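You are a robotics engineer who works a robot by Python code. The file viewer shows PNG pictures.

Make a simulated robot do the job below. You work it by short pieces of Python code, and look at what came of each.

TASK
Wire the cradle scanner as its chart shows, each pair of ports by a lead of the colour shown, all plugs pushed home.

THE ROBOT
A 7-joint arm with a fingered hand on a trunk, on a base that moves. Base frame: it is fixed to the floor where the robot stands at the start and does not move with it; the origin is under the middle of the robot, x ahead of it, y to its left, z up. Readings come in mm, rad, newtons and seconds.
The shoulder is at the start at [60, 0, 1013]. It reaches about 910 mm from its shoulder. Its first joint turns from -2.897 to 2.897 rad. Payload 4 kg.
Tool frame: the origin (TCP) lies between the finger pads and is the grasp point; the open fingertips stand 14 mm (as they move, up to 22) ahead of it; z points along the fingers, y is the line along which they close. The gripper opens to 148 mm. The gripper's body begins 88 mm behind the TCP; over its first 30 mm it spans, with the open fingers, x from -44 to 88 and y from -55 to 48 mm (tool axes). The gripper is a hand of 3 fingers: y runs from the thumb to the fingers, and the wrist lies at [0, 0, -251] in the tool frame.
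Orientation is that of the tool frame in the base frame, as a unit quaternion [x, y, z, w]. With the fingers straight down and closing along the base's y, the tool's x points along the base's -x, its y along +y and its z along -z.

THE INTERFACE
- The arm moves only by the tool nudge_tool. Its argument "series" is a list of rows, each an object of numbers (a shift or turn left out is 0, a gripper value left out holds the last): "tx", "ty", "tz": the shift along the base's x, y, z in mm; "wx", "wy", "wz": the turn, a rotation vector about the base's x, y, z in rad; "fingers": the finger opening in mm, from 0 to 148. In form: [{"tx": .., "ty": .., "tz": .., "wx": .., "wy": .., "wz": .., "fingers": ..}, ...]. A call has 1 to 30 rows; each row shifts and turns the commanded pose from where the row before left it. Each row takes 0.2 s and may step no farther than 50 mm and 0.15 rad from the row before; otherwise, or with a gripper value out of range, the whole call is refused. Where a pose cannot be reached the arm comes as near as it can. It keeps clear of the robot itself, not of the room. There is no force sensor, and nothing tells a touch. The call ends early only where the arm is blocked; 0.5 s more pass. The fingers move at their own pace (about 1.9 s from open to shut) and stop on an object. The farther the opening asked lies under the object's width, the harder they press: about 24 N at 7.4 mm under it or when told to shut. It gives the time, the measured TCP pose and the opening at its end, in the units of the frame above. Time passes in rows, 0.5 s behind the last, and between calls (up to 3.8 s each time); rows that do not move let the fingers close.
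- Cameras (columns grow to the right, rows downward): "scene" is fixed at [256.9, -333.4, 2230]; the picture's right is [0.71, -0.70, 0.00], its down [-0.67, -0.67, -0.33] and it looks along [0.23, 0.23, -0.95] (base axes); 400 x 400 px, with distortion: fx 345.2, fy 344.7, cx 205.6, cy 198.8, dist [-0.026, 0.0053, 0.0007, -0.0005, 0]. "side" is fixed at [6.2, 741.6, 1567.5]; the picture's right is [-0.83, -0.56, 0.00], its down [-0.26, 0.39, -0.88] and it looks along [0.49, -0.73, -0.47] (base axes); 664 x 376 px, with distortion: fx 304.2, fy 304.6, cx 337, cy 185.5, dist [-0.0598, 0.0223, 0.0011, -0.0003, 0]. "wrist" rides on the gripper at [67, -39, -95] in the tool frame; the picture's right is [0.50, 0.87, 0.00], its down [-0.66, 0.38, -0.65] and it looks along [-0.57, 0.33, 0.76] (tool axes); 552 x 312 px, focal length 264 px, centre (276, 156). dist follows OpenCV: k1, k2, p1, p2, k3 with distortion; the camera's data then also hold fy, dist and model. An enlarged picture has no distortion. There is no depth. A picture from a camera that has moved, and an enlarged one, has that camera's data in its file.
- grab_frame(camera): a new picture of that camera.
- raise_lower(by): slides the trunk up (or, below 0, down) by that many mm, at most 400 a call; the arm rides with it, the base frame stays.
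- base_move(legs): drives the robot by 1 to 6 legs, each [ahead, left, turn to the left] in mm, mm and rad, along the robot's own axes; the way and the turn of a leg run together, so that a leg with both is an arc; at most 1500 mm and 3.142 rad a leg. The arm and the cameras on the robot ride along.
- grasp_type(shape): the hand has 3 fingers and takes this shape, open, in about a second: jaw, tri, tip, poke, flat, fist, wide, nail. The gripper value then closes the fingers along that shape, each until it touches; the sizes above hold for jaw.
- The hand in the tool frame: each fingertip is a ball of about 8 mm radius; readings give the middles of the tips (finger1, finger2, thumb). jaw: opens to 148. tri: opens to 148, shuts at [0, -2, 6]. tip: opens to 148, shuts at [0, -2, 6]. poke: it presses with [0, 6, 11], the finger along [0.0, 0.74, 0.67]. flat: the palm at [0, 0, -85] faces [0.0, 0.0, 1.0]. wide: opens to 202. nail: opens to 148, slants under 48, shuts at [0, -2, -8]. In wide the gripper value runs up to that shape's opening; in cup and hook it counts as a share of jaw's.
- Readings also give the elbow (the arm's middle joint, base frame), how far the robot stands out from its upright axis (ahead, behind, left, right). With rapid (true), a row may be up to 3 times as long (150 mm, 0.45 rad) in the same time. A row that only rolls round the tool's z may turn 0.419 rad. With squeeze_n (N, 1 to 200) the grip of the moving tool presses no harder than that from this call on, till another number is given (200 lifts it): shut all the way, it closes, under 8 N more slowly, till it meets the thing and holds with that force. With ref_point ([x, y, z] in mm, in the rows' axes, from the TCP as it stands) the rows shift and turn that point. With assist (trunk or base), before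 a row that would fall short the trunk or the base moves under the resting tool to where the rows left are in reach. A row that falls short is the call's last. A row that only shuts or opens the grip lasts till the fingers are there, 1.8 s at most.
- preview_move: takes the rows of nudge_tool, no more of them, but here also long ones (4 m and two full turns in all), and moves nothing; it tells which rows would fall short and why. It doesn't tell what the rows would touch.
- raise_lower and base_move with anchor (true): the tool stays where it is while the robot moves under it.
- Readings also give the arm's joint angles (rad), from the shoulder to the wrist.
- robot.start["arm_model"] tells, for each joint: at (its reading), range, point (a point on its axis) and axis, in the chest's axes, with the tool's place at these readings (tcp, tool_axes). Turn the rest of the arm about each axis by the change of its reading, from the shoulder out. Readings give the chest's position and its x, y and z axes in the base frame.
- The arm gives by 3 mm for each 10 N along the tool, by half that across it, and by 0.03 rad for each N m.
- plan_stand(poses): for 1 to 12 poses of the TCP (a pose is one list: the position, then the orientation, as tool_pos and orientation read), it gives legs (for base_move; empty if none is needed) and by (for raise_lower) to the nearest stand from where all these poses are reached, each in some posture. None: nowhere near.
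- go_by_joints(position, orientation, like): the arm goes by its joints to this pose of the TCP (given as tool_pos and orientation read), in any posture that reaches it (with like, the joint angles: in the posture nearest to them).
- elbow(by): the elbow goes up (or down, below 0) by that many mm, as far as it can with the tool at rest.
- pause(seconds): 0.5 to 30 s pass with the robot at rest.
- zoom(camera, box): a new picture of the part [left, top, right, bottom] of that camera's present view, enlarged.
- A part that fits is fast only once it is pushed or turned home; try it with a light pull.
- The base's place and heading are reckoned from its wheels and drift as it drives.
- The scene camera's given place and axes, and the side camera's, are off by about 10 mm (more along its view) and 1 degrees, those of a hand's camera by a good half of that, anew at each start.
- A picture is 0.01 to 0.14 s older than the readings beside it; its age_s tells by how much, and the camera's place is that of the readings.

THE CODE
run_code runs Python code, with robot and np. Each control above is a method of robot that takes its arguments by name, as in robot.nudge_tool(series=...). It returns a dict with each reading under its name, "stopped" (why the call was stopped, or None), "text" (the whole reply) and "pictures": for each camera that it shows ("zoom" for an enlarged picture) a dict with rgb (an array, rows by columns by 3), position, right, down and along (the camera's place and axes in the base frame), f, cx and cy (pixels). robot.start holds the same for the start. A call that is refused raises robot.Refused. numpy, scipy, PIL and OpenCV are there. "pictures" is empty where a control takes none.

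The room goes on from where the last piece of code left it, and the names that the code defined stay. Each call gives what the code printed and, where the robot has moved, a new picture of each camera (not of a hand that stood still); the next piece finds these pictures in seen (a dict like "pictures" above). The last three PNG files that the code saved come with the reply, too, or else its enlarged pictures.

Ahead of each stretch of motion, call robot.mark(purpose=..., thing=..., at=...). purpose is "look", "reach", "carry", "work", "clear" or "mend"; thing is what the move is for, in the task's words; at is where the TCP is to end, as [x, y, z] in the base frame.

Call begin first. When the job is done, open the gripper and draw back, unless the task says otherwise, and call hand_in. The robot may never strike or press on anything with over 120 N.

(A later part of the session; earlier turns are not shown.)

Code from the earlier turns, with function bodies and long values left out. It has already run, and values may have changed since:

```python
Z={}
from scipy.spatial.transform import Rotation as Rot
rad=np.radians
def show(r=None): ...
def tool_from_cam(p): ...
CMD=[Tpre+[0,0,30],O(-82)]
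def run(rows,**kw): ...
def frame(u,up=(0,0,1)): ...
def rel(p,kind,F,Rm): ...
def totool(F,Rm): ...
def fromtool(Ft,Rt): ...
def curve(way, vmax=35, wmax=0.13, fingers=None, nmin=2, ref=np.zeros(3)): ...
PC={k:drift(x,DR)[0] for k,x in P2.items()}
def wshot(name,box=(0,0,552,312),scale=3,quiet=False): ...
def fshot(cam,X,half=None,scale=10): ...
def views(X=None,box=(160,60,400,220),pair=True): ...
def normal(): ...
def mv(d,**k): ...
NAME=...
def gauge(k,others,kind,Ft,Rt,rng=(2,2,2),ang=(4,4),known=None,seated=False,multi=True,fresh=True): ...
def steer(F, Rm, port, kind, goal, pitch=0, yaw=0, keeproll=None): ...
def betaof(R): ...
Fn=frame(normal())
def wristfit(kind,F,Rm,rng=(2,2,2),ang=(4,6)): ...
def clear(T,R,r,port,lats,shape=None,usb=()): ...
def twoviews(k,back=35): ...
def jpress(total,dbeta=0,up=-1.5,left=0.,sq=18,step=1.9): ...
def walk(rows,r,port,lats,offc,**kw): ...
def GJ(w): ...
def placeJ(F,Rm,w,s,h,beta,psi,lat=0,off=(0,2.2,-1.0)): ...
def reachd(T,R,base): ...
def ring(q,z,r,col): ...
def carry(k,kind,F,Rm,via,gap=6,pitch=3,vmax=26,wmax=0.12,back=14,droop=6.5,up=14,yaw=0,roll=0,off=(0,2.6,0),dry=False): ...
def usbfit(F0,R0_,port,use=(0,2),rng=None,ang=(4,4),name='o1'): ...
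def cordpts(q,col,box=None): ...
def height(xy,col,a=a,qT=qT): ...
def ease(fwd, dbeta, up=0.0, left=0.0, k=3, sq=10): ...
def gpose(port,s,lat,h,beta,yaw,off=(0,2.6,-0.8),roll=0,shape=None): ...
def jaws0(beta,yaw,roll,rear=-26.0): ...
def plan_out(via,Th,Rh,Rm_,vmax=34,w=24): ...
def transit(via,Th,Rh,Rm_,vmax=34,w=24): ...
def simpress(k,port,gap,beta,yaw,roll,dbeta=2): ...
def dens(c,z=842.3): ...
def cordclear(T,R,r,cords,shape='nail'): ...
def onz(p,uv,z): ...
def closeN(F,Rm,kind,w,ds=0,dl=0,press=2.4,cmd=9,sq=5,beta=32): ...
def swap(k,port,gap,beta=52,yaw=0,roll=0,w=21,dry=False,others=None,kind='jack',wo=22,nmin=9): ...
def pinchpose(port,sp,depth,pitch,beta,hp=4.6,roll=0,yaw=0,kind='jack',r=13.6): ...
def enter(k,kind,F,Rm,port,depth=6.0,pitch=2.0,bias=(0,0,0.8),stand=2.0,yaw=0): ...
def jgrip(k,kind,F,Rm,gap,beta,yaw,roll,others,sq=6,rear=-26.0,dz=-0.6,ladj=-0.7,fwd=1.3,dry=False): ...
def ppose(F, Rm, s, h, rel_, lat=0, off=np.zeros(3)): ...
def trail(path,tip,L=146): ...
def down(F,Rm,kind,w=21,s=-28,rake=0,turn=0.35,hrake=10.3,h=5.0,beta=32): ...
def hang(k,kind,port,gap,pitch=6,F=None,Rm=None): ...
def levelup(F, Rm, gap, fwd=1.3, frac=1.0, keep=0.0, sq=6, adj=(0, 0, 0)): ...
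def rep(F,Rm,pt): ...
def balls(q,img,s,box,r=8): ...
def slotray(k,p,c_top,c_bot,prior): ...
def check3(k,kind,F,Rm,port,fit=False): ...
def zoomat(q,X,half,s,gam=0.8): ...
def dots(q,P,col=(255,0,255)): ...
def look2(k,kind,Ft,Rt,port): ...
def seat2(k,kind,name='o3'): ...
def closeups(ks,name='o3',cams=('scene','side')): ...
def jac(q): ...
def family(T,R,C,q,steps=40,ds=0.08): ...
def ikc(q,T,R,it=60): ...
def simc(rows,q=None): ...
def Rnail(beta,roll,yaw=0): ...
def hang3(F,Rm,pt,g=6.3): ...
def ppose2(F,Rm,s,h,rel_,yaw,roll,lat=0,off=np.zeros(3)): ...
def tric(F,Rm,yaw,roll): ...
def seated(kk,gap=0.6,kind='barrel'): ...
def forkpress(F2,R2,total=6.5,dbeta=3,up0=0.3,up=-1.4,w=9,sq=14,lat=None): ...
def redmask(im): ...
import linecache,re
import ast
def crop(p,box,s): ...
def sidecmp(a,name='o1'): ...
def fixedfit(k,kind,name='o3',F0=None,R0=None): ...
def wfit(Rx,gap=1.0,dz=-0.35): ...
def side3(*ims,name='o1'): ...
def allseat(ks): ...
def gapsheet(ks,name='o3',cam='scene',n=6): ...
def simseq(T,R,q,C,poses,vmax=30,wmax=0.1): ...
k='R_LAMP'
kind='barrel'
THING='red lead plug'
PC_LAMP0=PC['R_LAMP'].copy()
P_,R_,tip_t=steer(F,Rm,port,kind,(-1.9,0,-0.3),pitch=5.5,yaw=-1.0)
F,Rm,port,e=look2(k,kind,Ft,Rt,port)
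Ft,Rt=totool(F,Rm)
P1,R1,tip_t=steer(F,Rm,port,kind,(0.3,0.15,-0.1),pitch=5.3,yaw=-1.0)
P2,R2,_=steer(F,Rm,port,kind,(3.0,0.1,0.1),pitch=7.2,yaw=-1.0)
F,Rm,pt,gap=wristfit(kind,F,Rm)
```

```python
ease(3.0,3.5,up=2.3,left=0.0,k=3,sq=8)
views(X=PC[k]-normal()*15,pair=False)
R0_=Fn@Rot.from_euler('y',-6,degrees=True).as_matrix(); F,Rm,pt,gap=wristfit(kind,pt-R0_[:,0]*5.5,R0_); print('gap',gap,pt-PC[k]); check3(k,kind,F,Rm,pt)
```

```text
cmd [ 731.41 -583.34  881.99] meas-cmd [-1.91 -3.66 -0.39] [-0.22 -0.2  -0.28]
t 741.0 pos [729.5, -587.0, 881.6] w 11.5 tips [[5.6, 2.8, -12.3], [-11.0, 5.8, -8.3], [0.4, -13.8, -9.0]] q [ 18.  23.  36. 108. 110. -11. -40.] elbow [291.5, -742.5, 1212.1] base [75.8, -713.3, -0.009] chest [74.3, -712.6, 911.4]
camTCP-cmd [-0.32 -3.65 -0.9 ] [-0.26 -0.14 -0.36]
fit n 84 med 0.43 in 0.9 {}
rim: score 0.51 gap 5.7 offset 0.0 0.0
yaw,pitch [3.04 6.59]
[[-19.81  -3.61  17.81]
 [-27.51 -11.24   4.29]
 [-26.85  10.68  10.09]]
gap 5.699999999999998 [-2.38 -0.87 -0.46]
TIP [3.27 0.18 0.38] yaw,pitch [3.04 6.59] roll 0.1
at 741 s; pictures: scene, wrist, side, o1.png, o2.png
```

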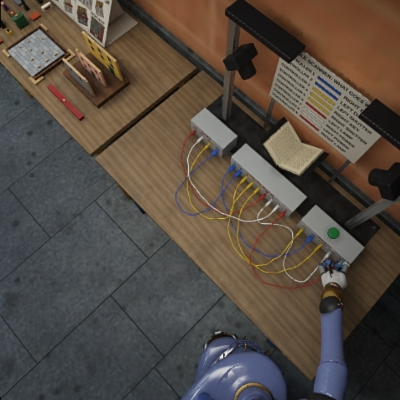

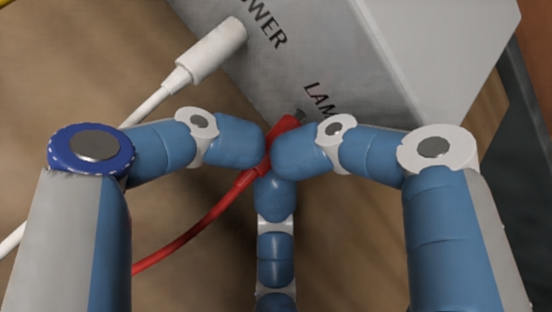

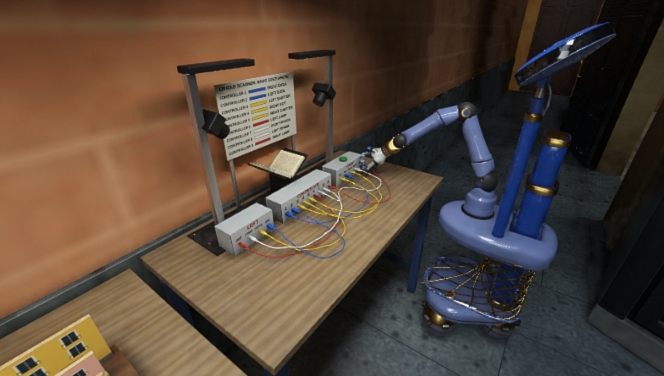

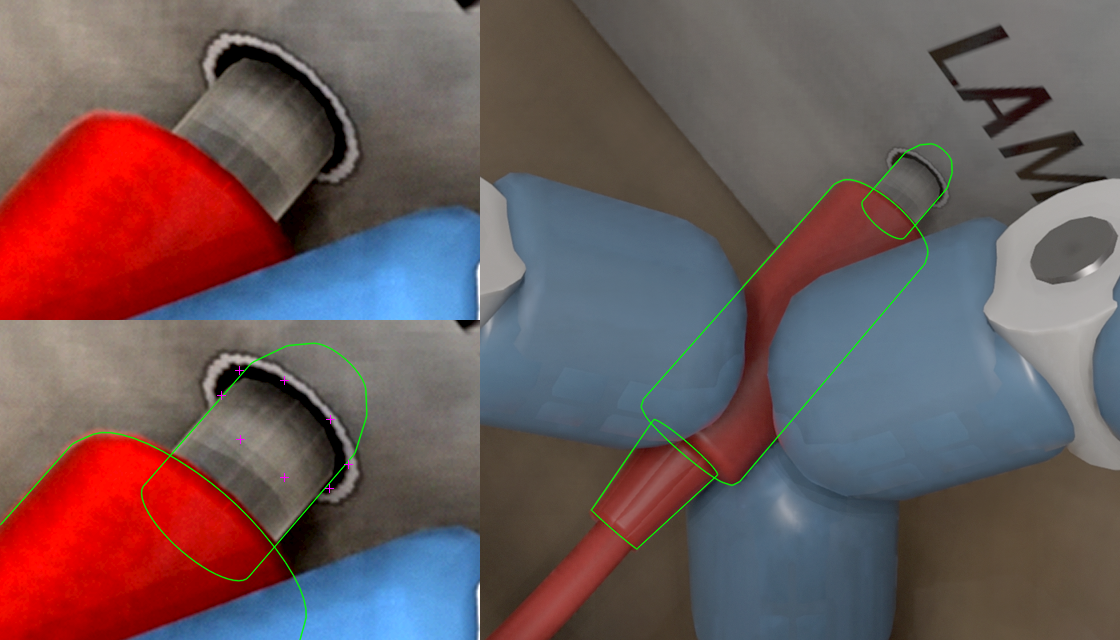

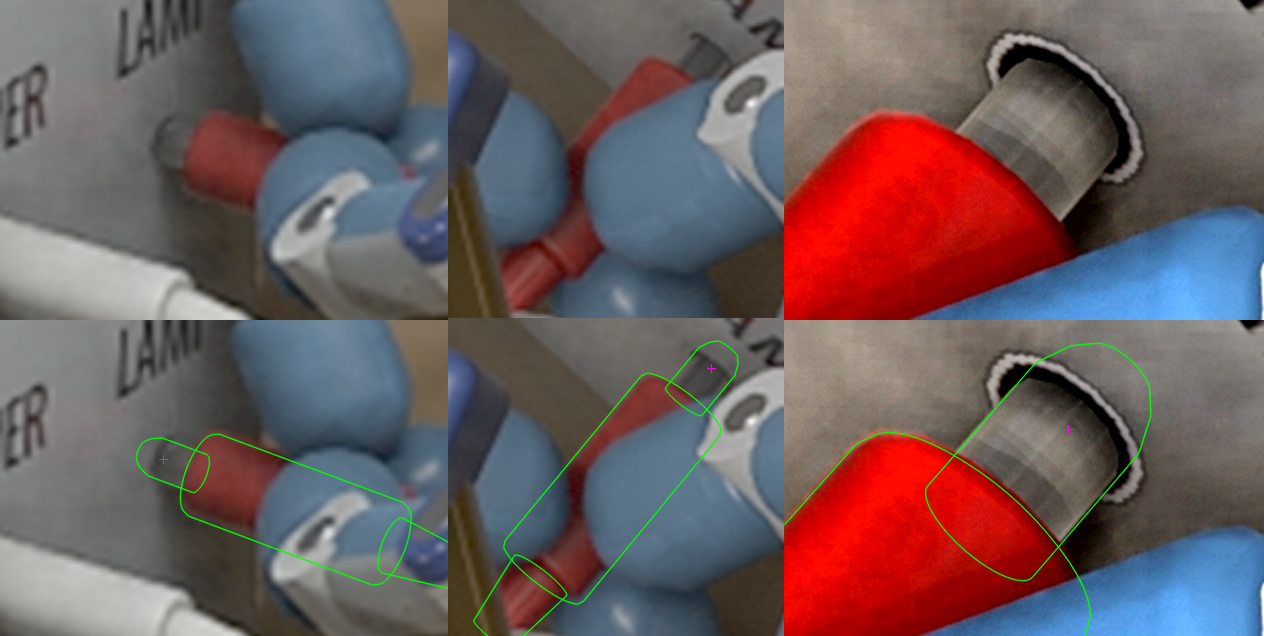

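```python
run([mv((0.7,0.7,-0.1)),mv((1.2,0.4,-0.1))],squeeze_n=8); show()
views(X=PC[k]-normal()*15,pair=False)
R0_=Fn@Rot.from_euler('y',-6,degrees=True).as_matrix(); F,Rm,pt,gap=wristfit(kind,pt-R0_[:,0]*5,R0_); print('gap',gap,pt-PC[k]); check3(k,kind,F,Rm,pt)
```

```text
cmd [ 733.33 -582.27  881.79] meas-cmd [-0.43 -3.93  0.41] [-0.29 -0.1  -0.18]
t 741.8 pos [732.9, -586.2, 882.2] w 11.2 tips [[5.6, 2.8, -12.3], [-11.0, 5.8, -8.3], [0.4, -13.8, -9.0]] q [ 18.  23.  36. 108. 110. -11. -40.] elbow [296.2, -743.5, 1211.0] base [75.8, -713.3, -0.009] chest [74.2, -712.7, 911.4]
camTCP-cmd [-0.99 -4.55 -0.54] [-0.22 -0.11 -0.23]
fit n 83 med 0.43 in 0.9 {}
rim: score 0.51 gap 4.6 offset 0.2 0.4
yaw,pitch [1.62 7.1 ]
[[-18.5   -3.67  17.28]
 [-26.12 -11.45   3.8 ]
 [-26.    10.46   9.68]]
gap 4.599999999999999 [-3.33 -1.17  0.57]
TIP [ 4.36 -0.08  0.14] yaw,pitch [1.62 7.1 ] roll 0.0
at 742 s; pictures: scene, wrist, side, o1.png, o2.png
```

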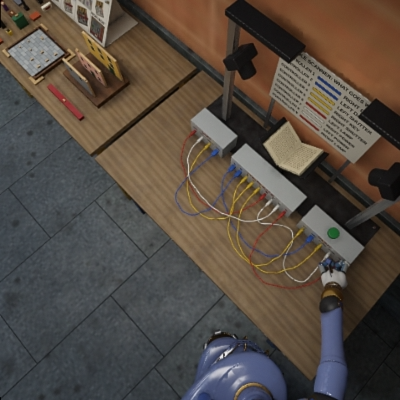

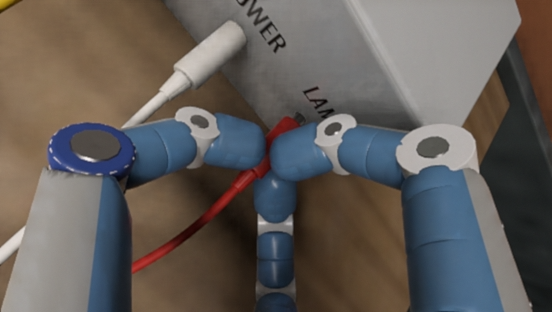

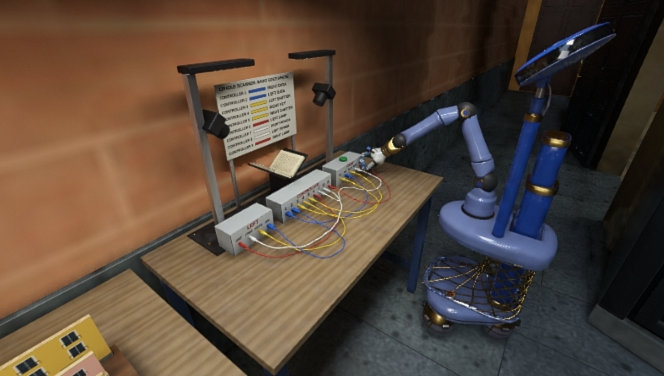

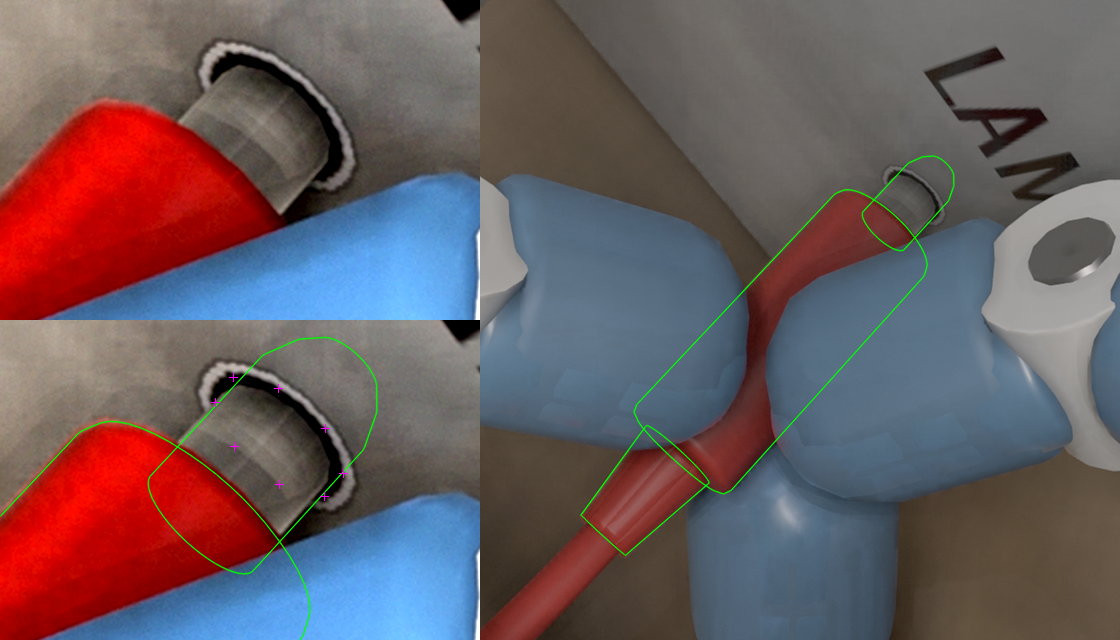

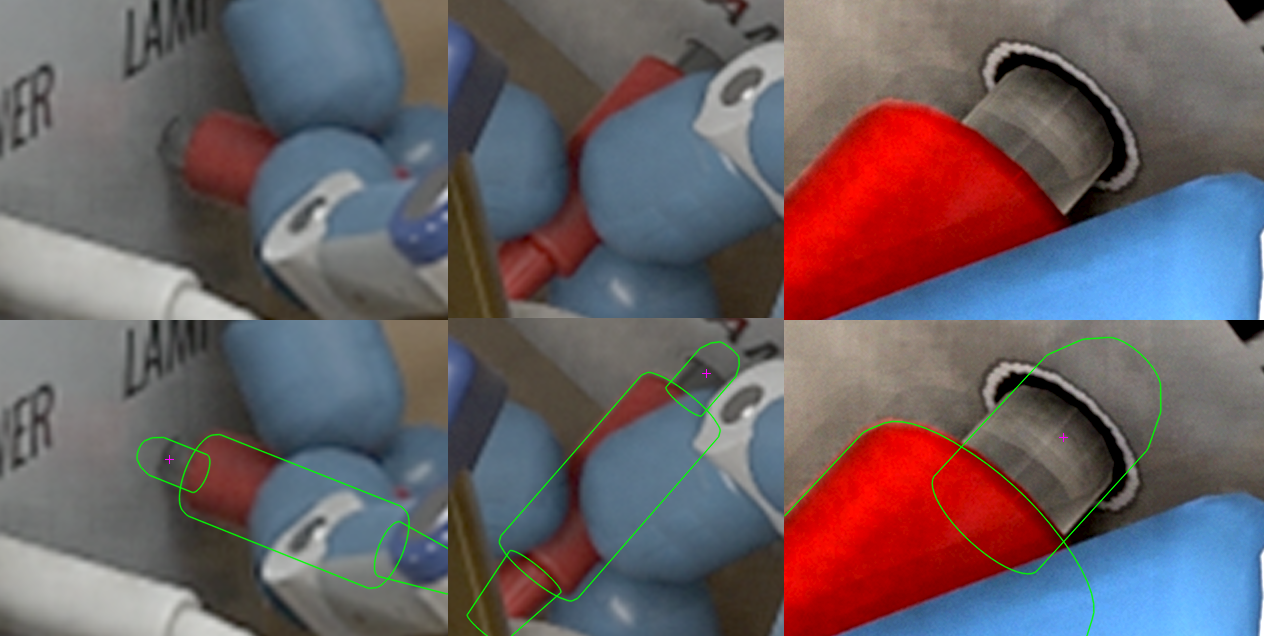

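```python
offc=np.array([-0.5,-3.2,-0.4]); shift=np.array([-2.6,-0.8,-0.3])
pc=PC[k]+shift-(offc-np.array([0,2.6,-0.8]))
for yaw,roll in ((0,-8),(2,-8),(0,-5),(2,-10)):
    r1,r2=swap(k,pc,gap,beta=52,yaw=yaw,roll=roll,w=20,others=[],kind=kind,wo=17.5,nmin=10,dry=True)
    Ta,Ra=gpose(PC[k]+shift,-29,0,-3,52,yaw,off=(0,0,0),roll=roll,shape='jaw'); Tb,Rb=gpose(PC[k]+shift,-21,0,0,50,yaw,off=(0,0,0),roll=roll,shape='jaw')
    print('   ',yaw,roll,clear(Ta,Ra,18,PC[k]+shift,[45.5],shape='jaw')[45.5],clear(Tb,Rb,18,PC[k]+shift,[45.5],shape='jaw')[45.5])
T2,R2=gpose(pc,-74,0,50,48,0,roll=-5,shape='jaw')
print('open',clear(T2+[0,2.6,-0.8],R2,82,pc,[45.5,91,137,0],shape='jaw'))
```

```text
6 11 [[21.0, 10.0, 44.0, 114.0, 118.0, -22.0, -46.0], [13.0, 17.0, 35.0, 115.0, 84.0, -18.0, -12.0]] max step 5.2
    0 -8 (9.0, 3.1) (6.1, 5.3)
6 11 [[19.0, 11.0, 43.0, 113.0, 117.0, -24.0, -43.0], [12.0, 17.0, 35.0, 114.0, 86.0, -20.0, -13.0]] max step 4.4
    2 -8 (8.0, 2.2) (5.3, 4.5)
6 11 [[19.0, 11.0, 43.0, 113.0, 117.0, -23.0, -46.0], [13.0, 17.0, 36.0, 114.0, 86.0, -21.0, -16.0]] max step 4.2
    0 -5 (9.0, 1.6) (5.6, 3.9)
6 11 [[20.0, 10.0, 43.0, 113.0, 118.0, -23.0, -43.0], [12.0, 17.0, 34.0, 114.0, 85.0, -18.0, -10.0]] max step 5.1
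    2 -10 (8.2, 3.2) (5.8, 5.5)
open {45.5: (61.6, 35.4), 91: (58.5, 30.2), 137: (81.2, 59.1), 0: (81.5, 62.0), 'table': 46.1, 'panel': 55.0}
at 742 s; pictures: scene, wrist, side
```

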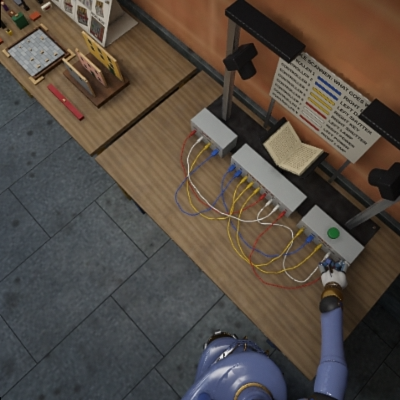

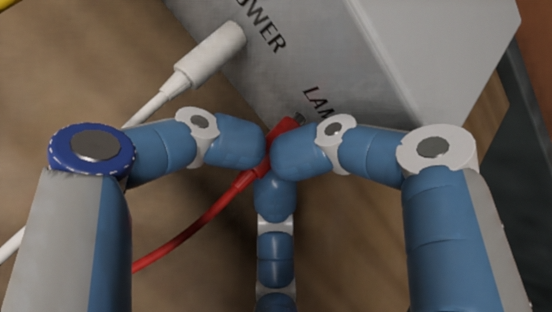

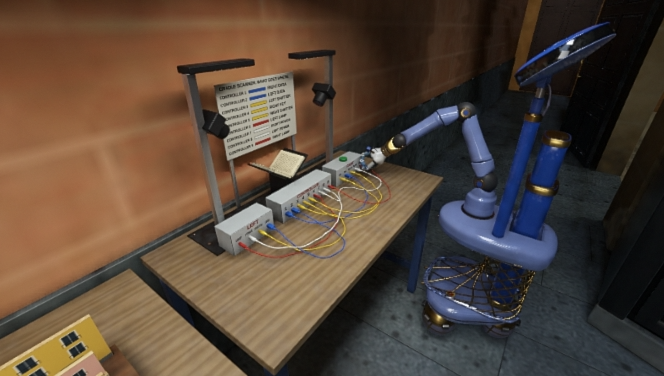

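```python
yaw,roll=0,-8
F,Rm,pt=swap(k,pc,gap,beta=52,yaw=yaw,roll=roll,w=20,others=[],kind=kind,wo=17.5,nmin=10)
F,Rm,pt,gap=hang3(F,Rm,pt); print(gap)
```

```text
6 11 [[21.0, 10.0, 44.0, 114.0, 118.0, -22.0, -46.0], [13.0, 17.0, 35.0, 115.0, 84.0, -18.0, -12.0]] max step 5.2
cmd [ 677.52 -581.14  935.79] meas-cmd [ 1.08 -2.96 -0.99] [ 0.1  -0.15 -0.03]
cmd [ 708.07 -581.87  901.97] meas-cmd [ 0.73 -3.53 -0.57] [-0.12 -0.25 -0.13]
t 747.9 pos [708.8, -585.4, 901.4] w 22.1 tips [[15.3, 7.5, 5.9], [-14.8, 8.1, 6.2], [0.2, -20.4, 5.7]] q [ 13.  17.  34. 115.  82. -18. -10.] elbow [262.6, -723.1, 1226.9] base [75.8, -713.3, -0.009] chest [74.6, -712.7, 911.4]
camTCP-cmd [ 0.07 -3.   -1.12] [-0.15 -0.3  -0.24]
shift [-1.8 -0.7 -0.3]
fit n 93 med 0.05 in 0.98 {}
face [-6.13 -0.11 -1.62] yaw,pitch [0.13 6.56]
[[-21.    -0.75  35.81]
 [-39.07 -13.27  15.24]
 [-39.63  18.71  19.04]]
camTCP-cmd [ 0.07 -3.   -1.12] [-0.15 -0.3  -0.24]
fit n 94 med 0.08 in 0.98 {}
rim: score 0.50 gap 5.2 offset 0.0 0.4
fit n 173 med 0.47 in 0.98 {}
face [-5.21 -0.02 -0.94] yaw,pitch [0.75 7.92] port [-2.44 -0.89 -1.17]
[[-20.42  -0.37  36.52]
 [-39.1  -12.72  16.4 ]
 [-39.22  19.27  20.17]]
5.199999999999998
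at 748 s; pictures: scene, wrist, side, o1.png, o2.png
```

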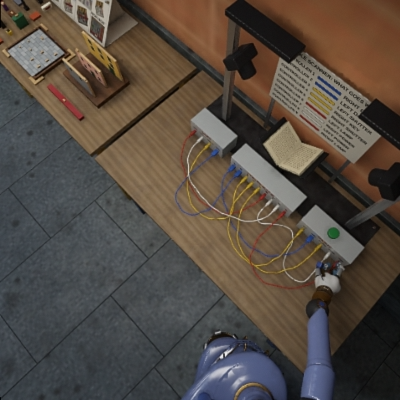

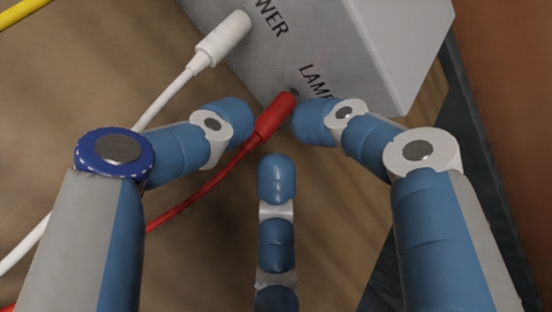

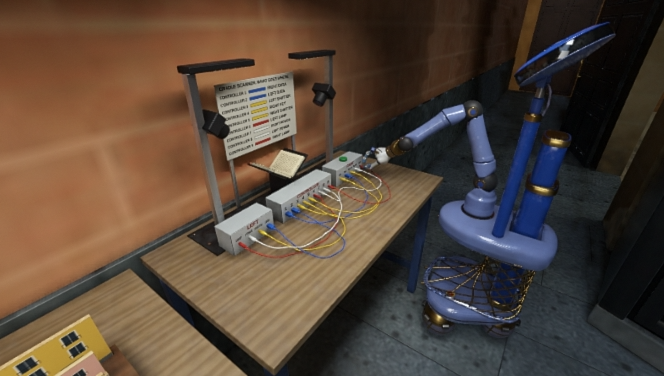

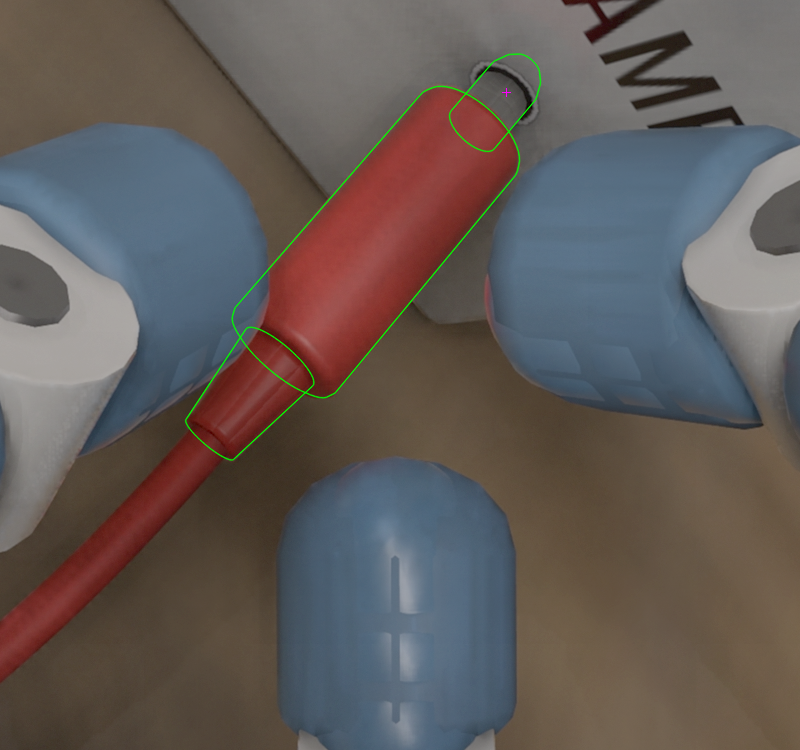

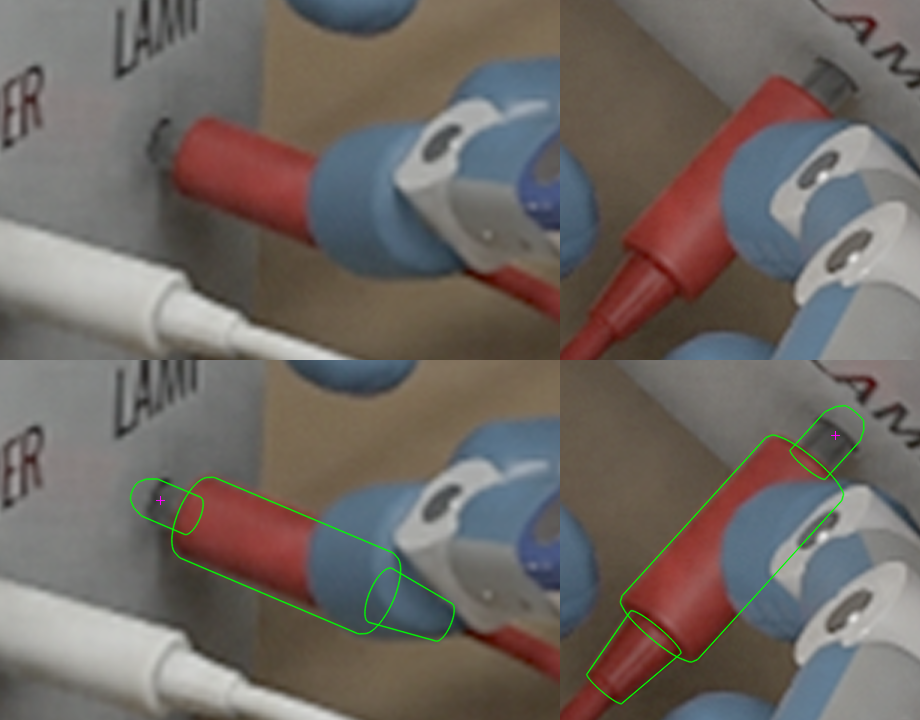

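```python
off=tool_from_cam(Z['Wz'])[0]-CMD[0]; off=off+np.array([-0.2,0,0.6])
Fc=F+np.array([-0.3,0.3,0.7]); Rc=frame(Fn@np.array([1,0.008,np.tan(rad(7))])/np.linalg.norm([1,0.008,np.tan(rad(7))]))
s0=jaws0(46.5,yaw,roll,-27.3); Tm,_=ppose2(Fc,Rc,s0-6,10,46.5,yaw,roll,off=off); Tg,Rg=ppose2(Fc,Rc,s0,-0.4,46.5,yaw,roll,off=off); print(Tm-CMD[0],Tg-CMD[0],betaof(Rg))
rows=curve([(Tm,Rg),(Tg,Rg)],vmax=5); walk(rows[-2:],18,pt+[0,0,0.8],[45.5],off,shape='jaw'); print(simc(rows).round(0)[-1])
robot.mark(purpose='reach',thing=THING+' in '+NAME[k],at=Tg.tolist())
run(rows); show()
F,Rm,pt2,g2=hang3(F,Rm,pt); x=tric(F,Rm,yaw,roll); print('want',s0)
```

```text
[  5.84  -1.92 -11.09] [ 13.06  -0.53 -20.58] 52.828565127394704
{45.5: (16.7, 12.9), 'table': 36.1, 'panel': 18.6}
{45.5: (14.9, 11.0), 'table': 34.3, 'panel': 17.0}
[  14.   21.   36.  115.   66.  -19.    2.    0.  284. -729. 1215.]
cmd [ 721.13 -582.4   881.39] meas-cmd [ 1.07 -3.   -2.49] [ 0.07  0.06 -0.28]
t 749.5 pos [722.2, -585.4, 878.9] w 20.6 tips [[15.7, 8.0, 6.1], [-16.3, 8.9, 5.8], [0.2, -17.8, 5.7]] q [ 14.  21.  36. 115.  66. -19.   2.] elbow [288.0, -733.9, 1213.4] base [75.8, -713.3, -0.009] chest [74.6, -712.7, 911.4]
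Traceback (most recent call last):
  File "code432", line 4, in hang3
    views(X=PC[k]-normal()*20,pair=False); p=Z['Wz']; m=fmask(p,LAST['fingertips'])
    ~~~~~^^^^^^^^^^^^^^^^^^^^^^^^^^^^^^^^
  File "code38", line 23, in views
    wshot('Wz',box,6)
    ~~~~~^^^^^^^^^^^^
  File "code38", line 13, in wshot
    p=mount(mosaic('wrist',*box,step,scale),MNT); p['rd']={k:v_ for k,v_ in LAST.items() if k!='pictures'}; p['cmd']=(CMD[0].copy(),CMD[1].copy()); Z[name]=p
  File "code37", line 7, in mount
    Rm=Rc(p);U,_,Vt=np.linalg.svd(Rm);Rm=U@Vt
TypeError: 'numpy.ndarray' object is not callable
at 750 s; pictures: scene, wrist, side, 6814_zoom.png, 6815_zoom.png, 6816_zoom.png
```

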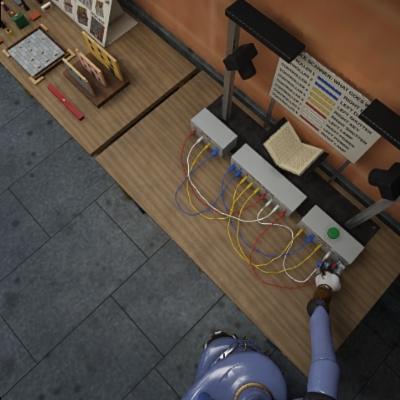

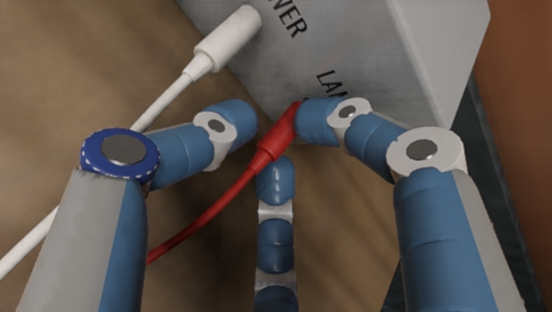

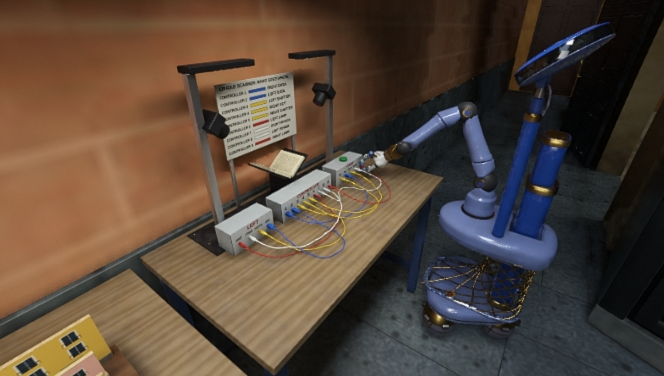

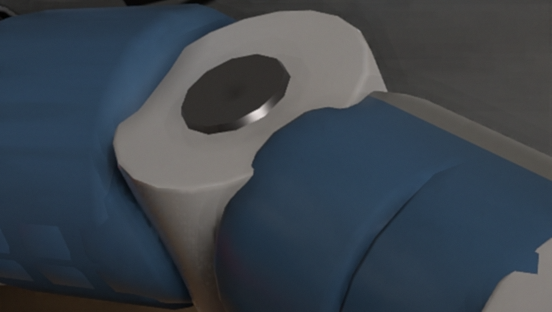

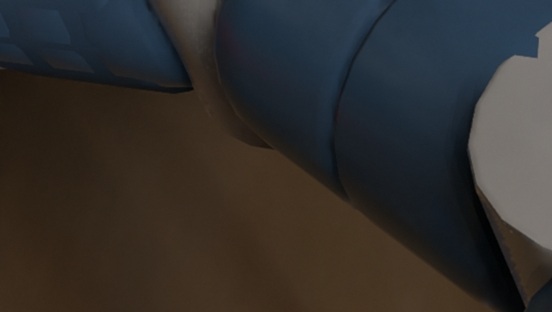

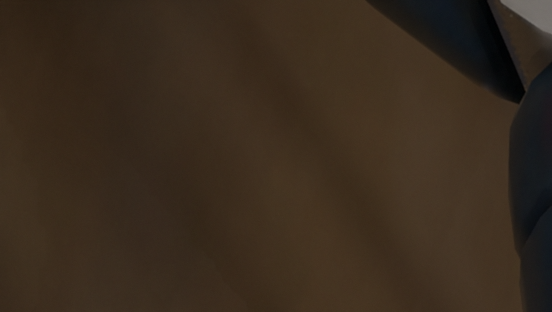

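```python
Rplug=Rc
def restore(nm):
    best=None
    for fn_,ent_ in linecache.cache.items():
        if not fn_.startswith('code') or len(ent_)<3: continue
        src_=''.join(l if l.endswith('\n') else l+'\n' for l in ent_[2])
        try: tree=ast.parse(src_)
        except Exception: continue
        for nd in tree.body:
            hit=(isinstance(nd,ast.FunctionDef) and nd.name==nm) or (isinstance(nd,ast.Assign) and isinstance(nd.value,ast.Lambda) and any(getattr(t_,'id',None)==nm for t_ in nd.targets))
            if hit and (best is None or int(fn_[4:])>best[0]): best=(int(fn_[4:]),ast.get_source_segment(src_,nd))
    print(best); exec(best[1],globals())
restore('Rc')
F,Rm,pt2,g2=hang3(F,Rm,pt); x=tric(F,Rm,yaw,roll); print('want',s0)
```

```text
(3, "def Rc(p): return np.array([p['right'],p['down'],p['along']])")
camTCP-cmd [ 1.38 -1.48 -0.63] [ 0.02  0.14 -0.43]
fit n 135 med 0.19 in 0.98 {}
rim: score 0.22 gap 5.4 offset 0.2 0.0
fit n 194 med 0.47 in 0.98 {}
face [-5.42 -0.25 -0.7 ] yaw,pitch [0.23 6.57] port [-1.44  0.97 -0.39]
[[ -9.79  -1.09  14.08]
 [-28.71 -14.92  -7.73]
 [-28.06  16.04  -2.62]]
tripod centre in plug axes [-24.33   0.17  -1.24]
want -24.529487344051255
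at 750 s; pictures: o1.png, o2.png
```

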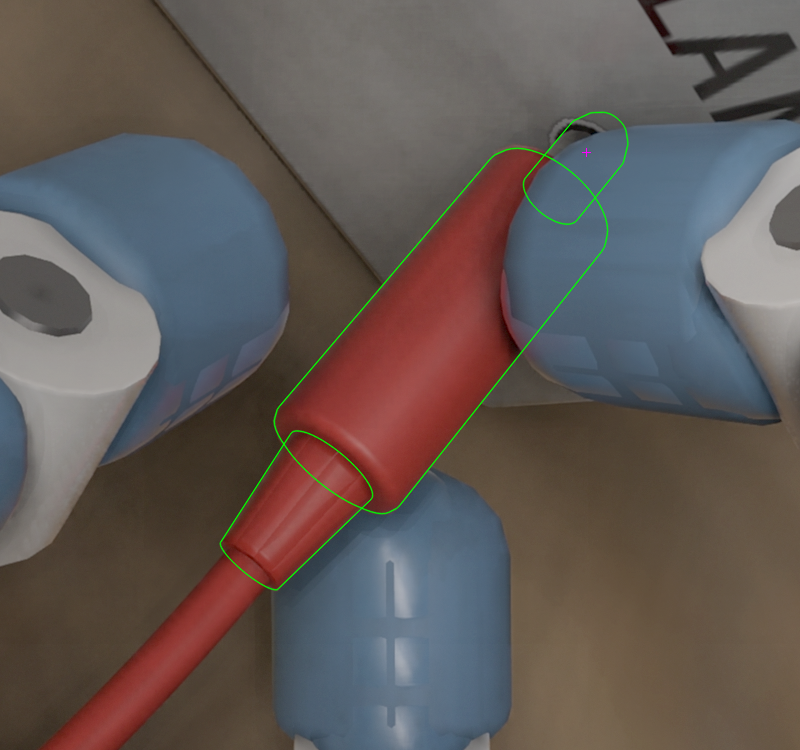

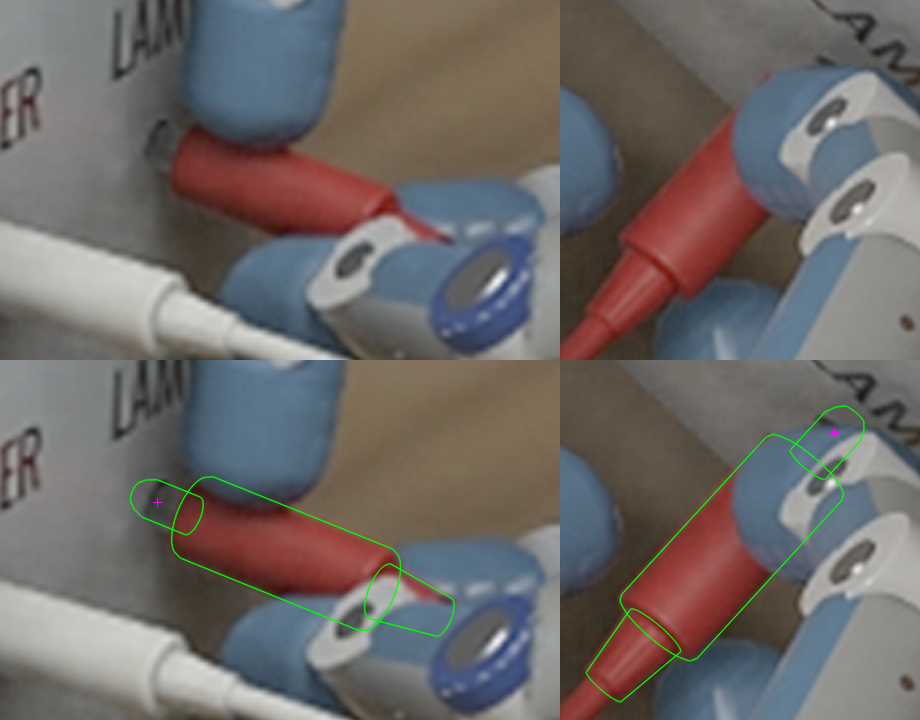

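```python
robot.mark(purpose='work',thing='press the '+THING+' home in '+NAME[k],at=(CMD[0]+normal()*12).tolist())
levelup(F,Rm,5.4,fwd=1.3,frac=0.7,keep=0.3)
p=wshot('Wz',(160,60,400,220),6)
Rx=Fn@Rot.from_euler('y',-1,degrees=True).as_matrix(); Fx,Rx=fixedfit(k,kind,F0=PC[k]-normal()*4.8,R0=Rx); Fw,Rw=wfit(Rx,6.5)
```

```text
cmd [ 722.42 -582.34  883.99] meas-cmd [ 0.48 -2.86 -0.69] [-0.13 -0.05 -0.29]
t 751.2 pos [722.9, -585.2, 883.3] w 13.4 tips [[15.4, 7.6, 3.8], [-10.7, 5.9, 5.4], [0.4, -12.4, 4.9]] q [ 11.  20.  32. 112.  84. -16. -15.] elbow [281.7, -727.1, 1215.8] base [75.8, -713.3, -0.009] chest [74.3, -712.7, 911.4]
camTCP-cmd [ 0.93 -2.58  0.72] [-0.15 -0.06 -0.27]
fit n 124 med 0.3 in 0.98 {}
R_LAMP face [-4.94 -0.47 -0.07] yaw,pitch [ 1.75 -3.69]
fit n 97 med 0.1 in 0.88 {}
wrist [-6.36 -0.5  -0.37] [ 1.52 -3.13]
[[-13.43  -0.57  15.69]
 [-26.14  -9.22  -5.53]
 [-26.1   11.89  -1.93]]
at 751 s; pictures: scene, wrist, side, o3.png, o2.png
```

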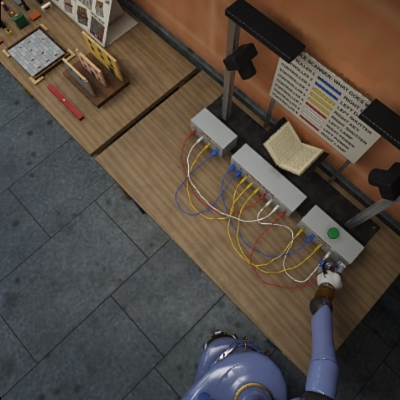

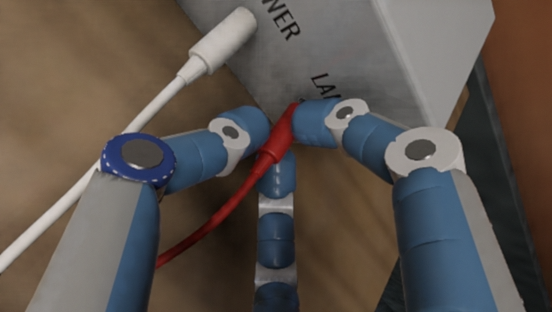

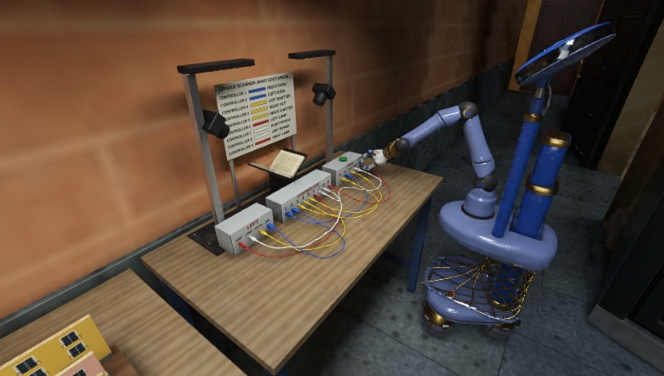

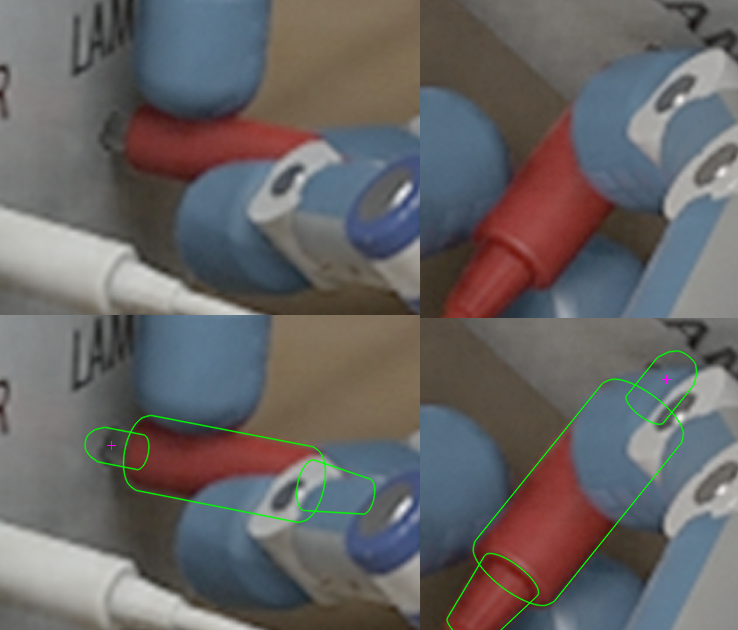

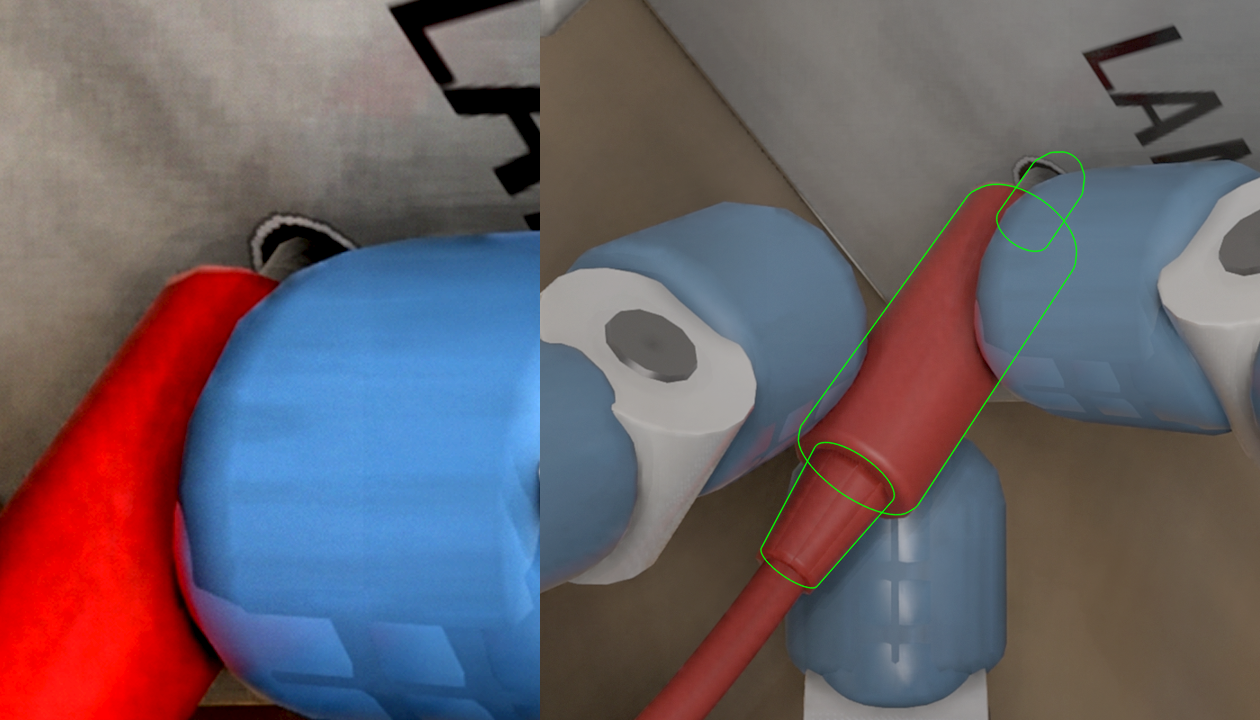

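```python
run([mv((0.4,0.5,-1.8))],squeeze_n=12)
jpress(10.6,dbeta=2.0,up=-2.3,left=0.6,sq=18,step=2.2)
p=wshot('Wz',(160,60,400,220),6); Fx,Rx=fixedfit(k,kind); Fw,Rw=wfit(Rx,1.8)
def rimshot(): 
    return fshot('side',PC_LAMP0-normal()*25,half=(22,15),scale=14)
a0=rimshot()
```

```text
cmd [ 722.83 -581.84  882.19] meas-cmd [ 0.17 -3.06  1.41] [-0.14 -0.56 -0.55]
cmd [ 733.15 -581.41  879.88] meas-cmd [-6.05 -2.39  4.42] [-0.06 -0.75 -0.14]
t 753.5 pos [727.1, -583.8, 884.3] w 13.8 tips [[12.6, 8.6, 3.4], [-10.0, 3.9, 3.8], [0.0, -8.9, 5.6]] q [ 12.  22.  33. 113.  72. -18.  -3.] elbow [286.1, -726.7, 1215.3] base [75.7, -713.3, -0.009] chest [72.2, -711.2, 912.5]
camTCP-cmd [-6.4  -2.53  5.25] [-0.09 -0.62 -0.21]
fit n 72 med 0.55 in 0.96 {}
R_LAMP face [-2.2   0.01  0.16] yaw,pitch [-1.17 -5.15]
fit n 85 med 0.53 in 0.95 {}
wrist [-5.4  -1.34 -0.31] [-0.79 -5.03]
[[-13.35  -1.28  14.66]
 [-24.4   -6.43  -4.95]
 [-22.37   9.49  -1.84]]
at 754 s; pictures: scene, wrist, side, o3.png, o2.png
```

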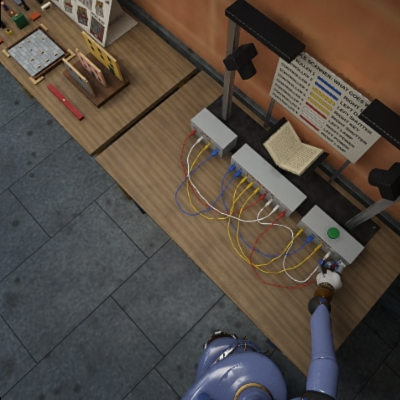

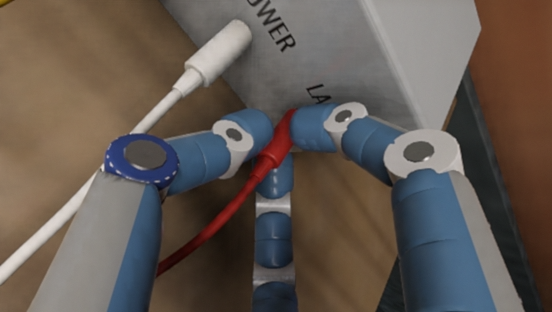

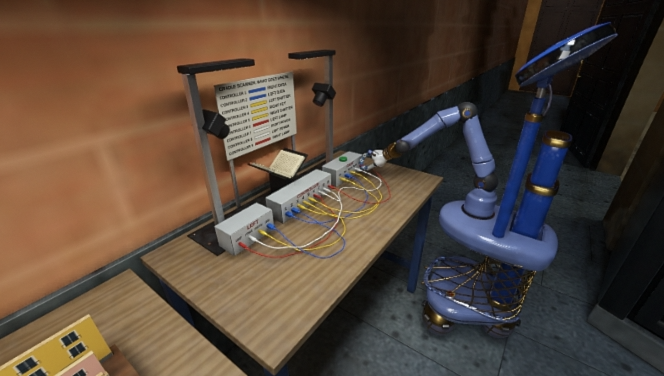

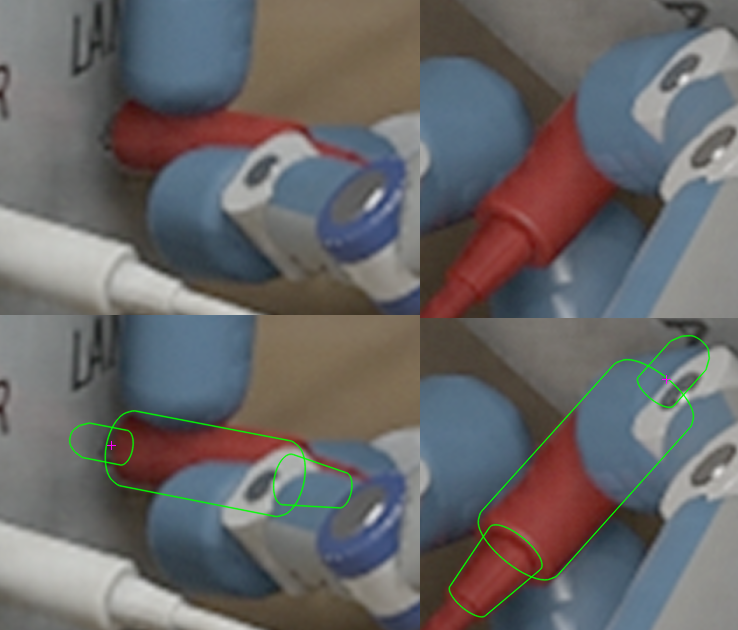

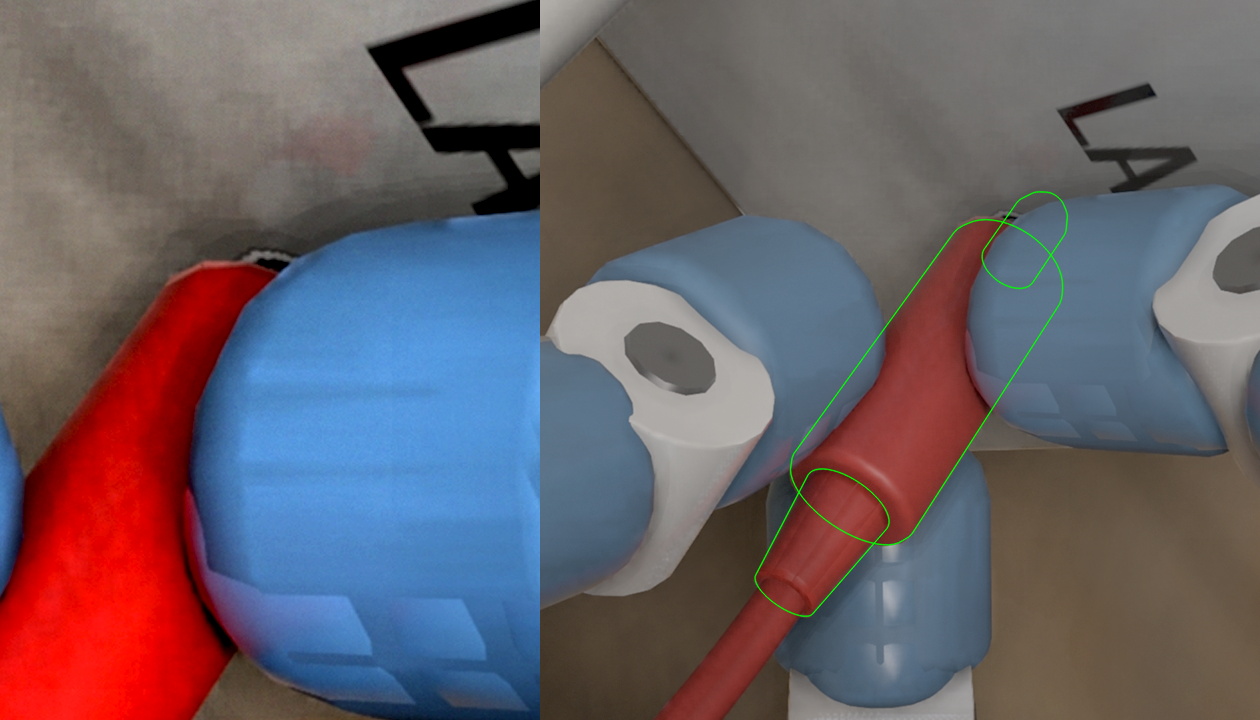

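```python
run([mv((0,-0.1,-1.2)),mv((0.2,-0.1,-1.2)),mv((0.6,0,-0.9))],squeeze_n=18); show()
p=wshot('Wz',(160,60,400,220),6); Fx,Rx=fixedfit(k,kind); Fw,Rw=wfit(Rx,2.5); a1=rimshot()
```

```text
cmd [ 733.95 -581.62  876.58] meas-cmd [-3.35 -3.38  5.62] [-0.09 -0.93 -0.26]
t 754.5 pos [730.6, -585.0, 882.2] w 13.5 tips [[13.6, 7.7, 3.8], [-10.0, 5.3, 4.1], [0.0, -8.9, 5.6]] q [ 12.  22.  33. 112.  70. -18.  -1.] elbow [289.4, -727.4, 1212.2] base [75.9, -713.3, -0.009] chest [72.5, -711.3, 912.5]
camTCP-cmd [-4.83 -2.6   6.8 ] [-0.08 -0.9  -0.21]
fit n 62 med 0.45 in 0.92 {}
R_LAMP face [ 0.61 -0.01  0.12] yaw,pitch [ 1.26 -1.3 ]
fit n 89 med 0.47 in 0.91 {}
wrist [-2.5  -0.54 -0.38] [ 1.82 -2.37]
[[-12.66  -0.52  13.91]
 [-24.68  -7.59  -5.28]
 [-22.44   9.47  -2.47]]
at 755 s; pictures: scene, wrist, side, o3.png, o2.png
```

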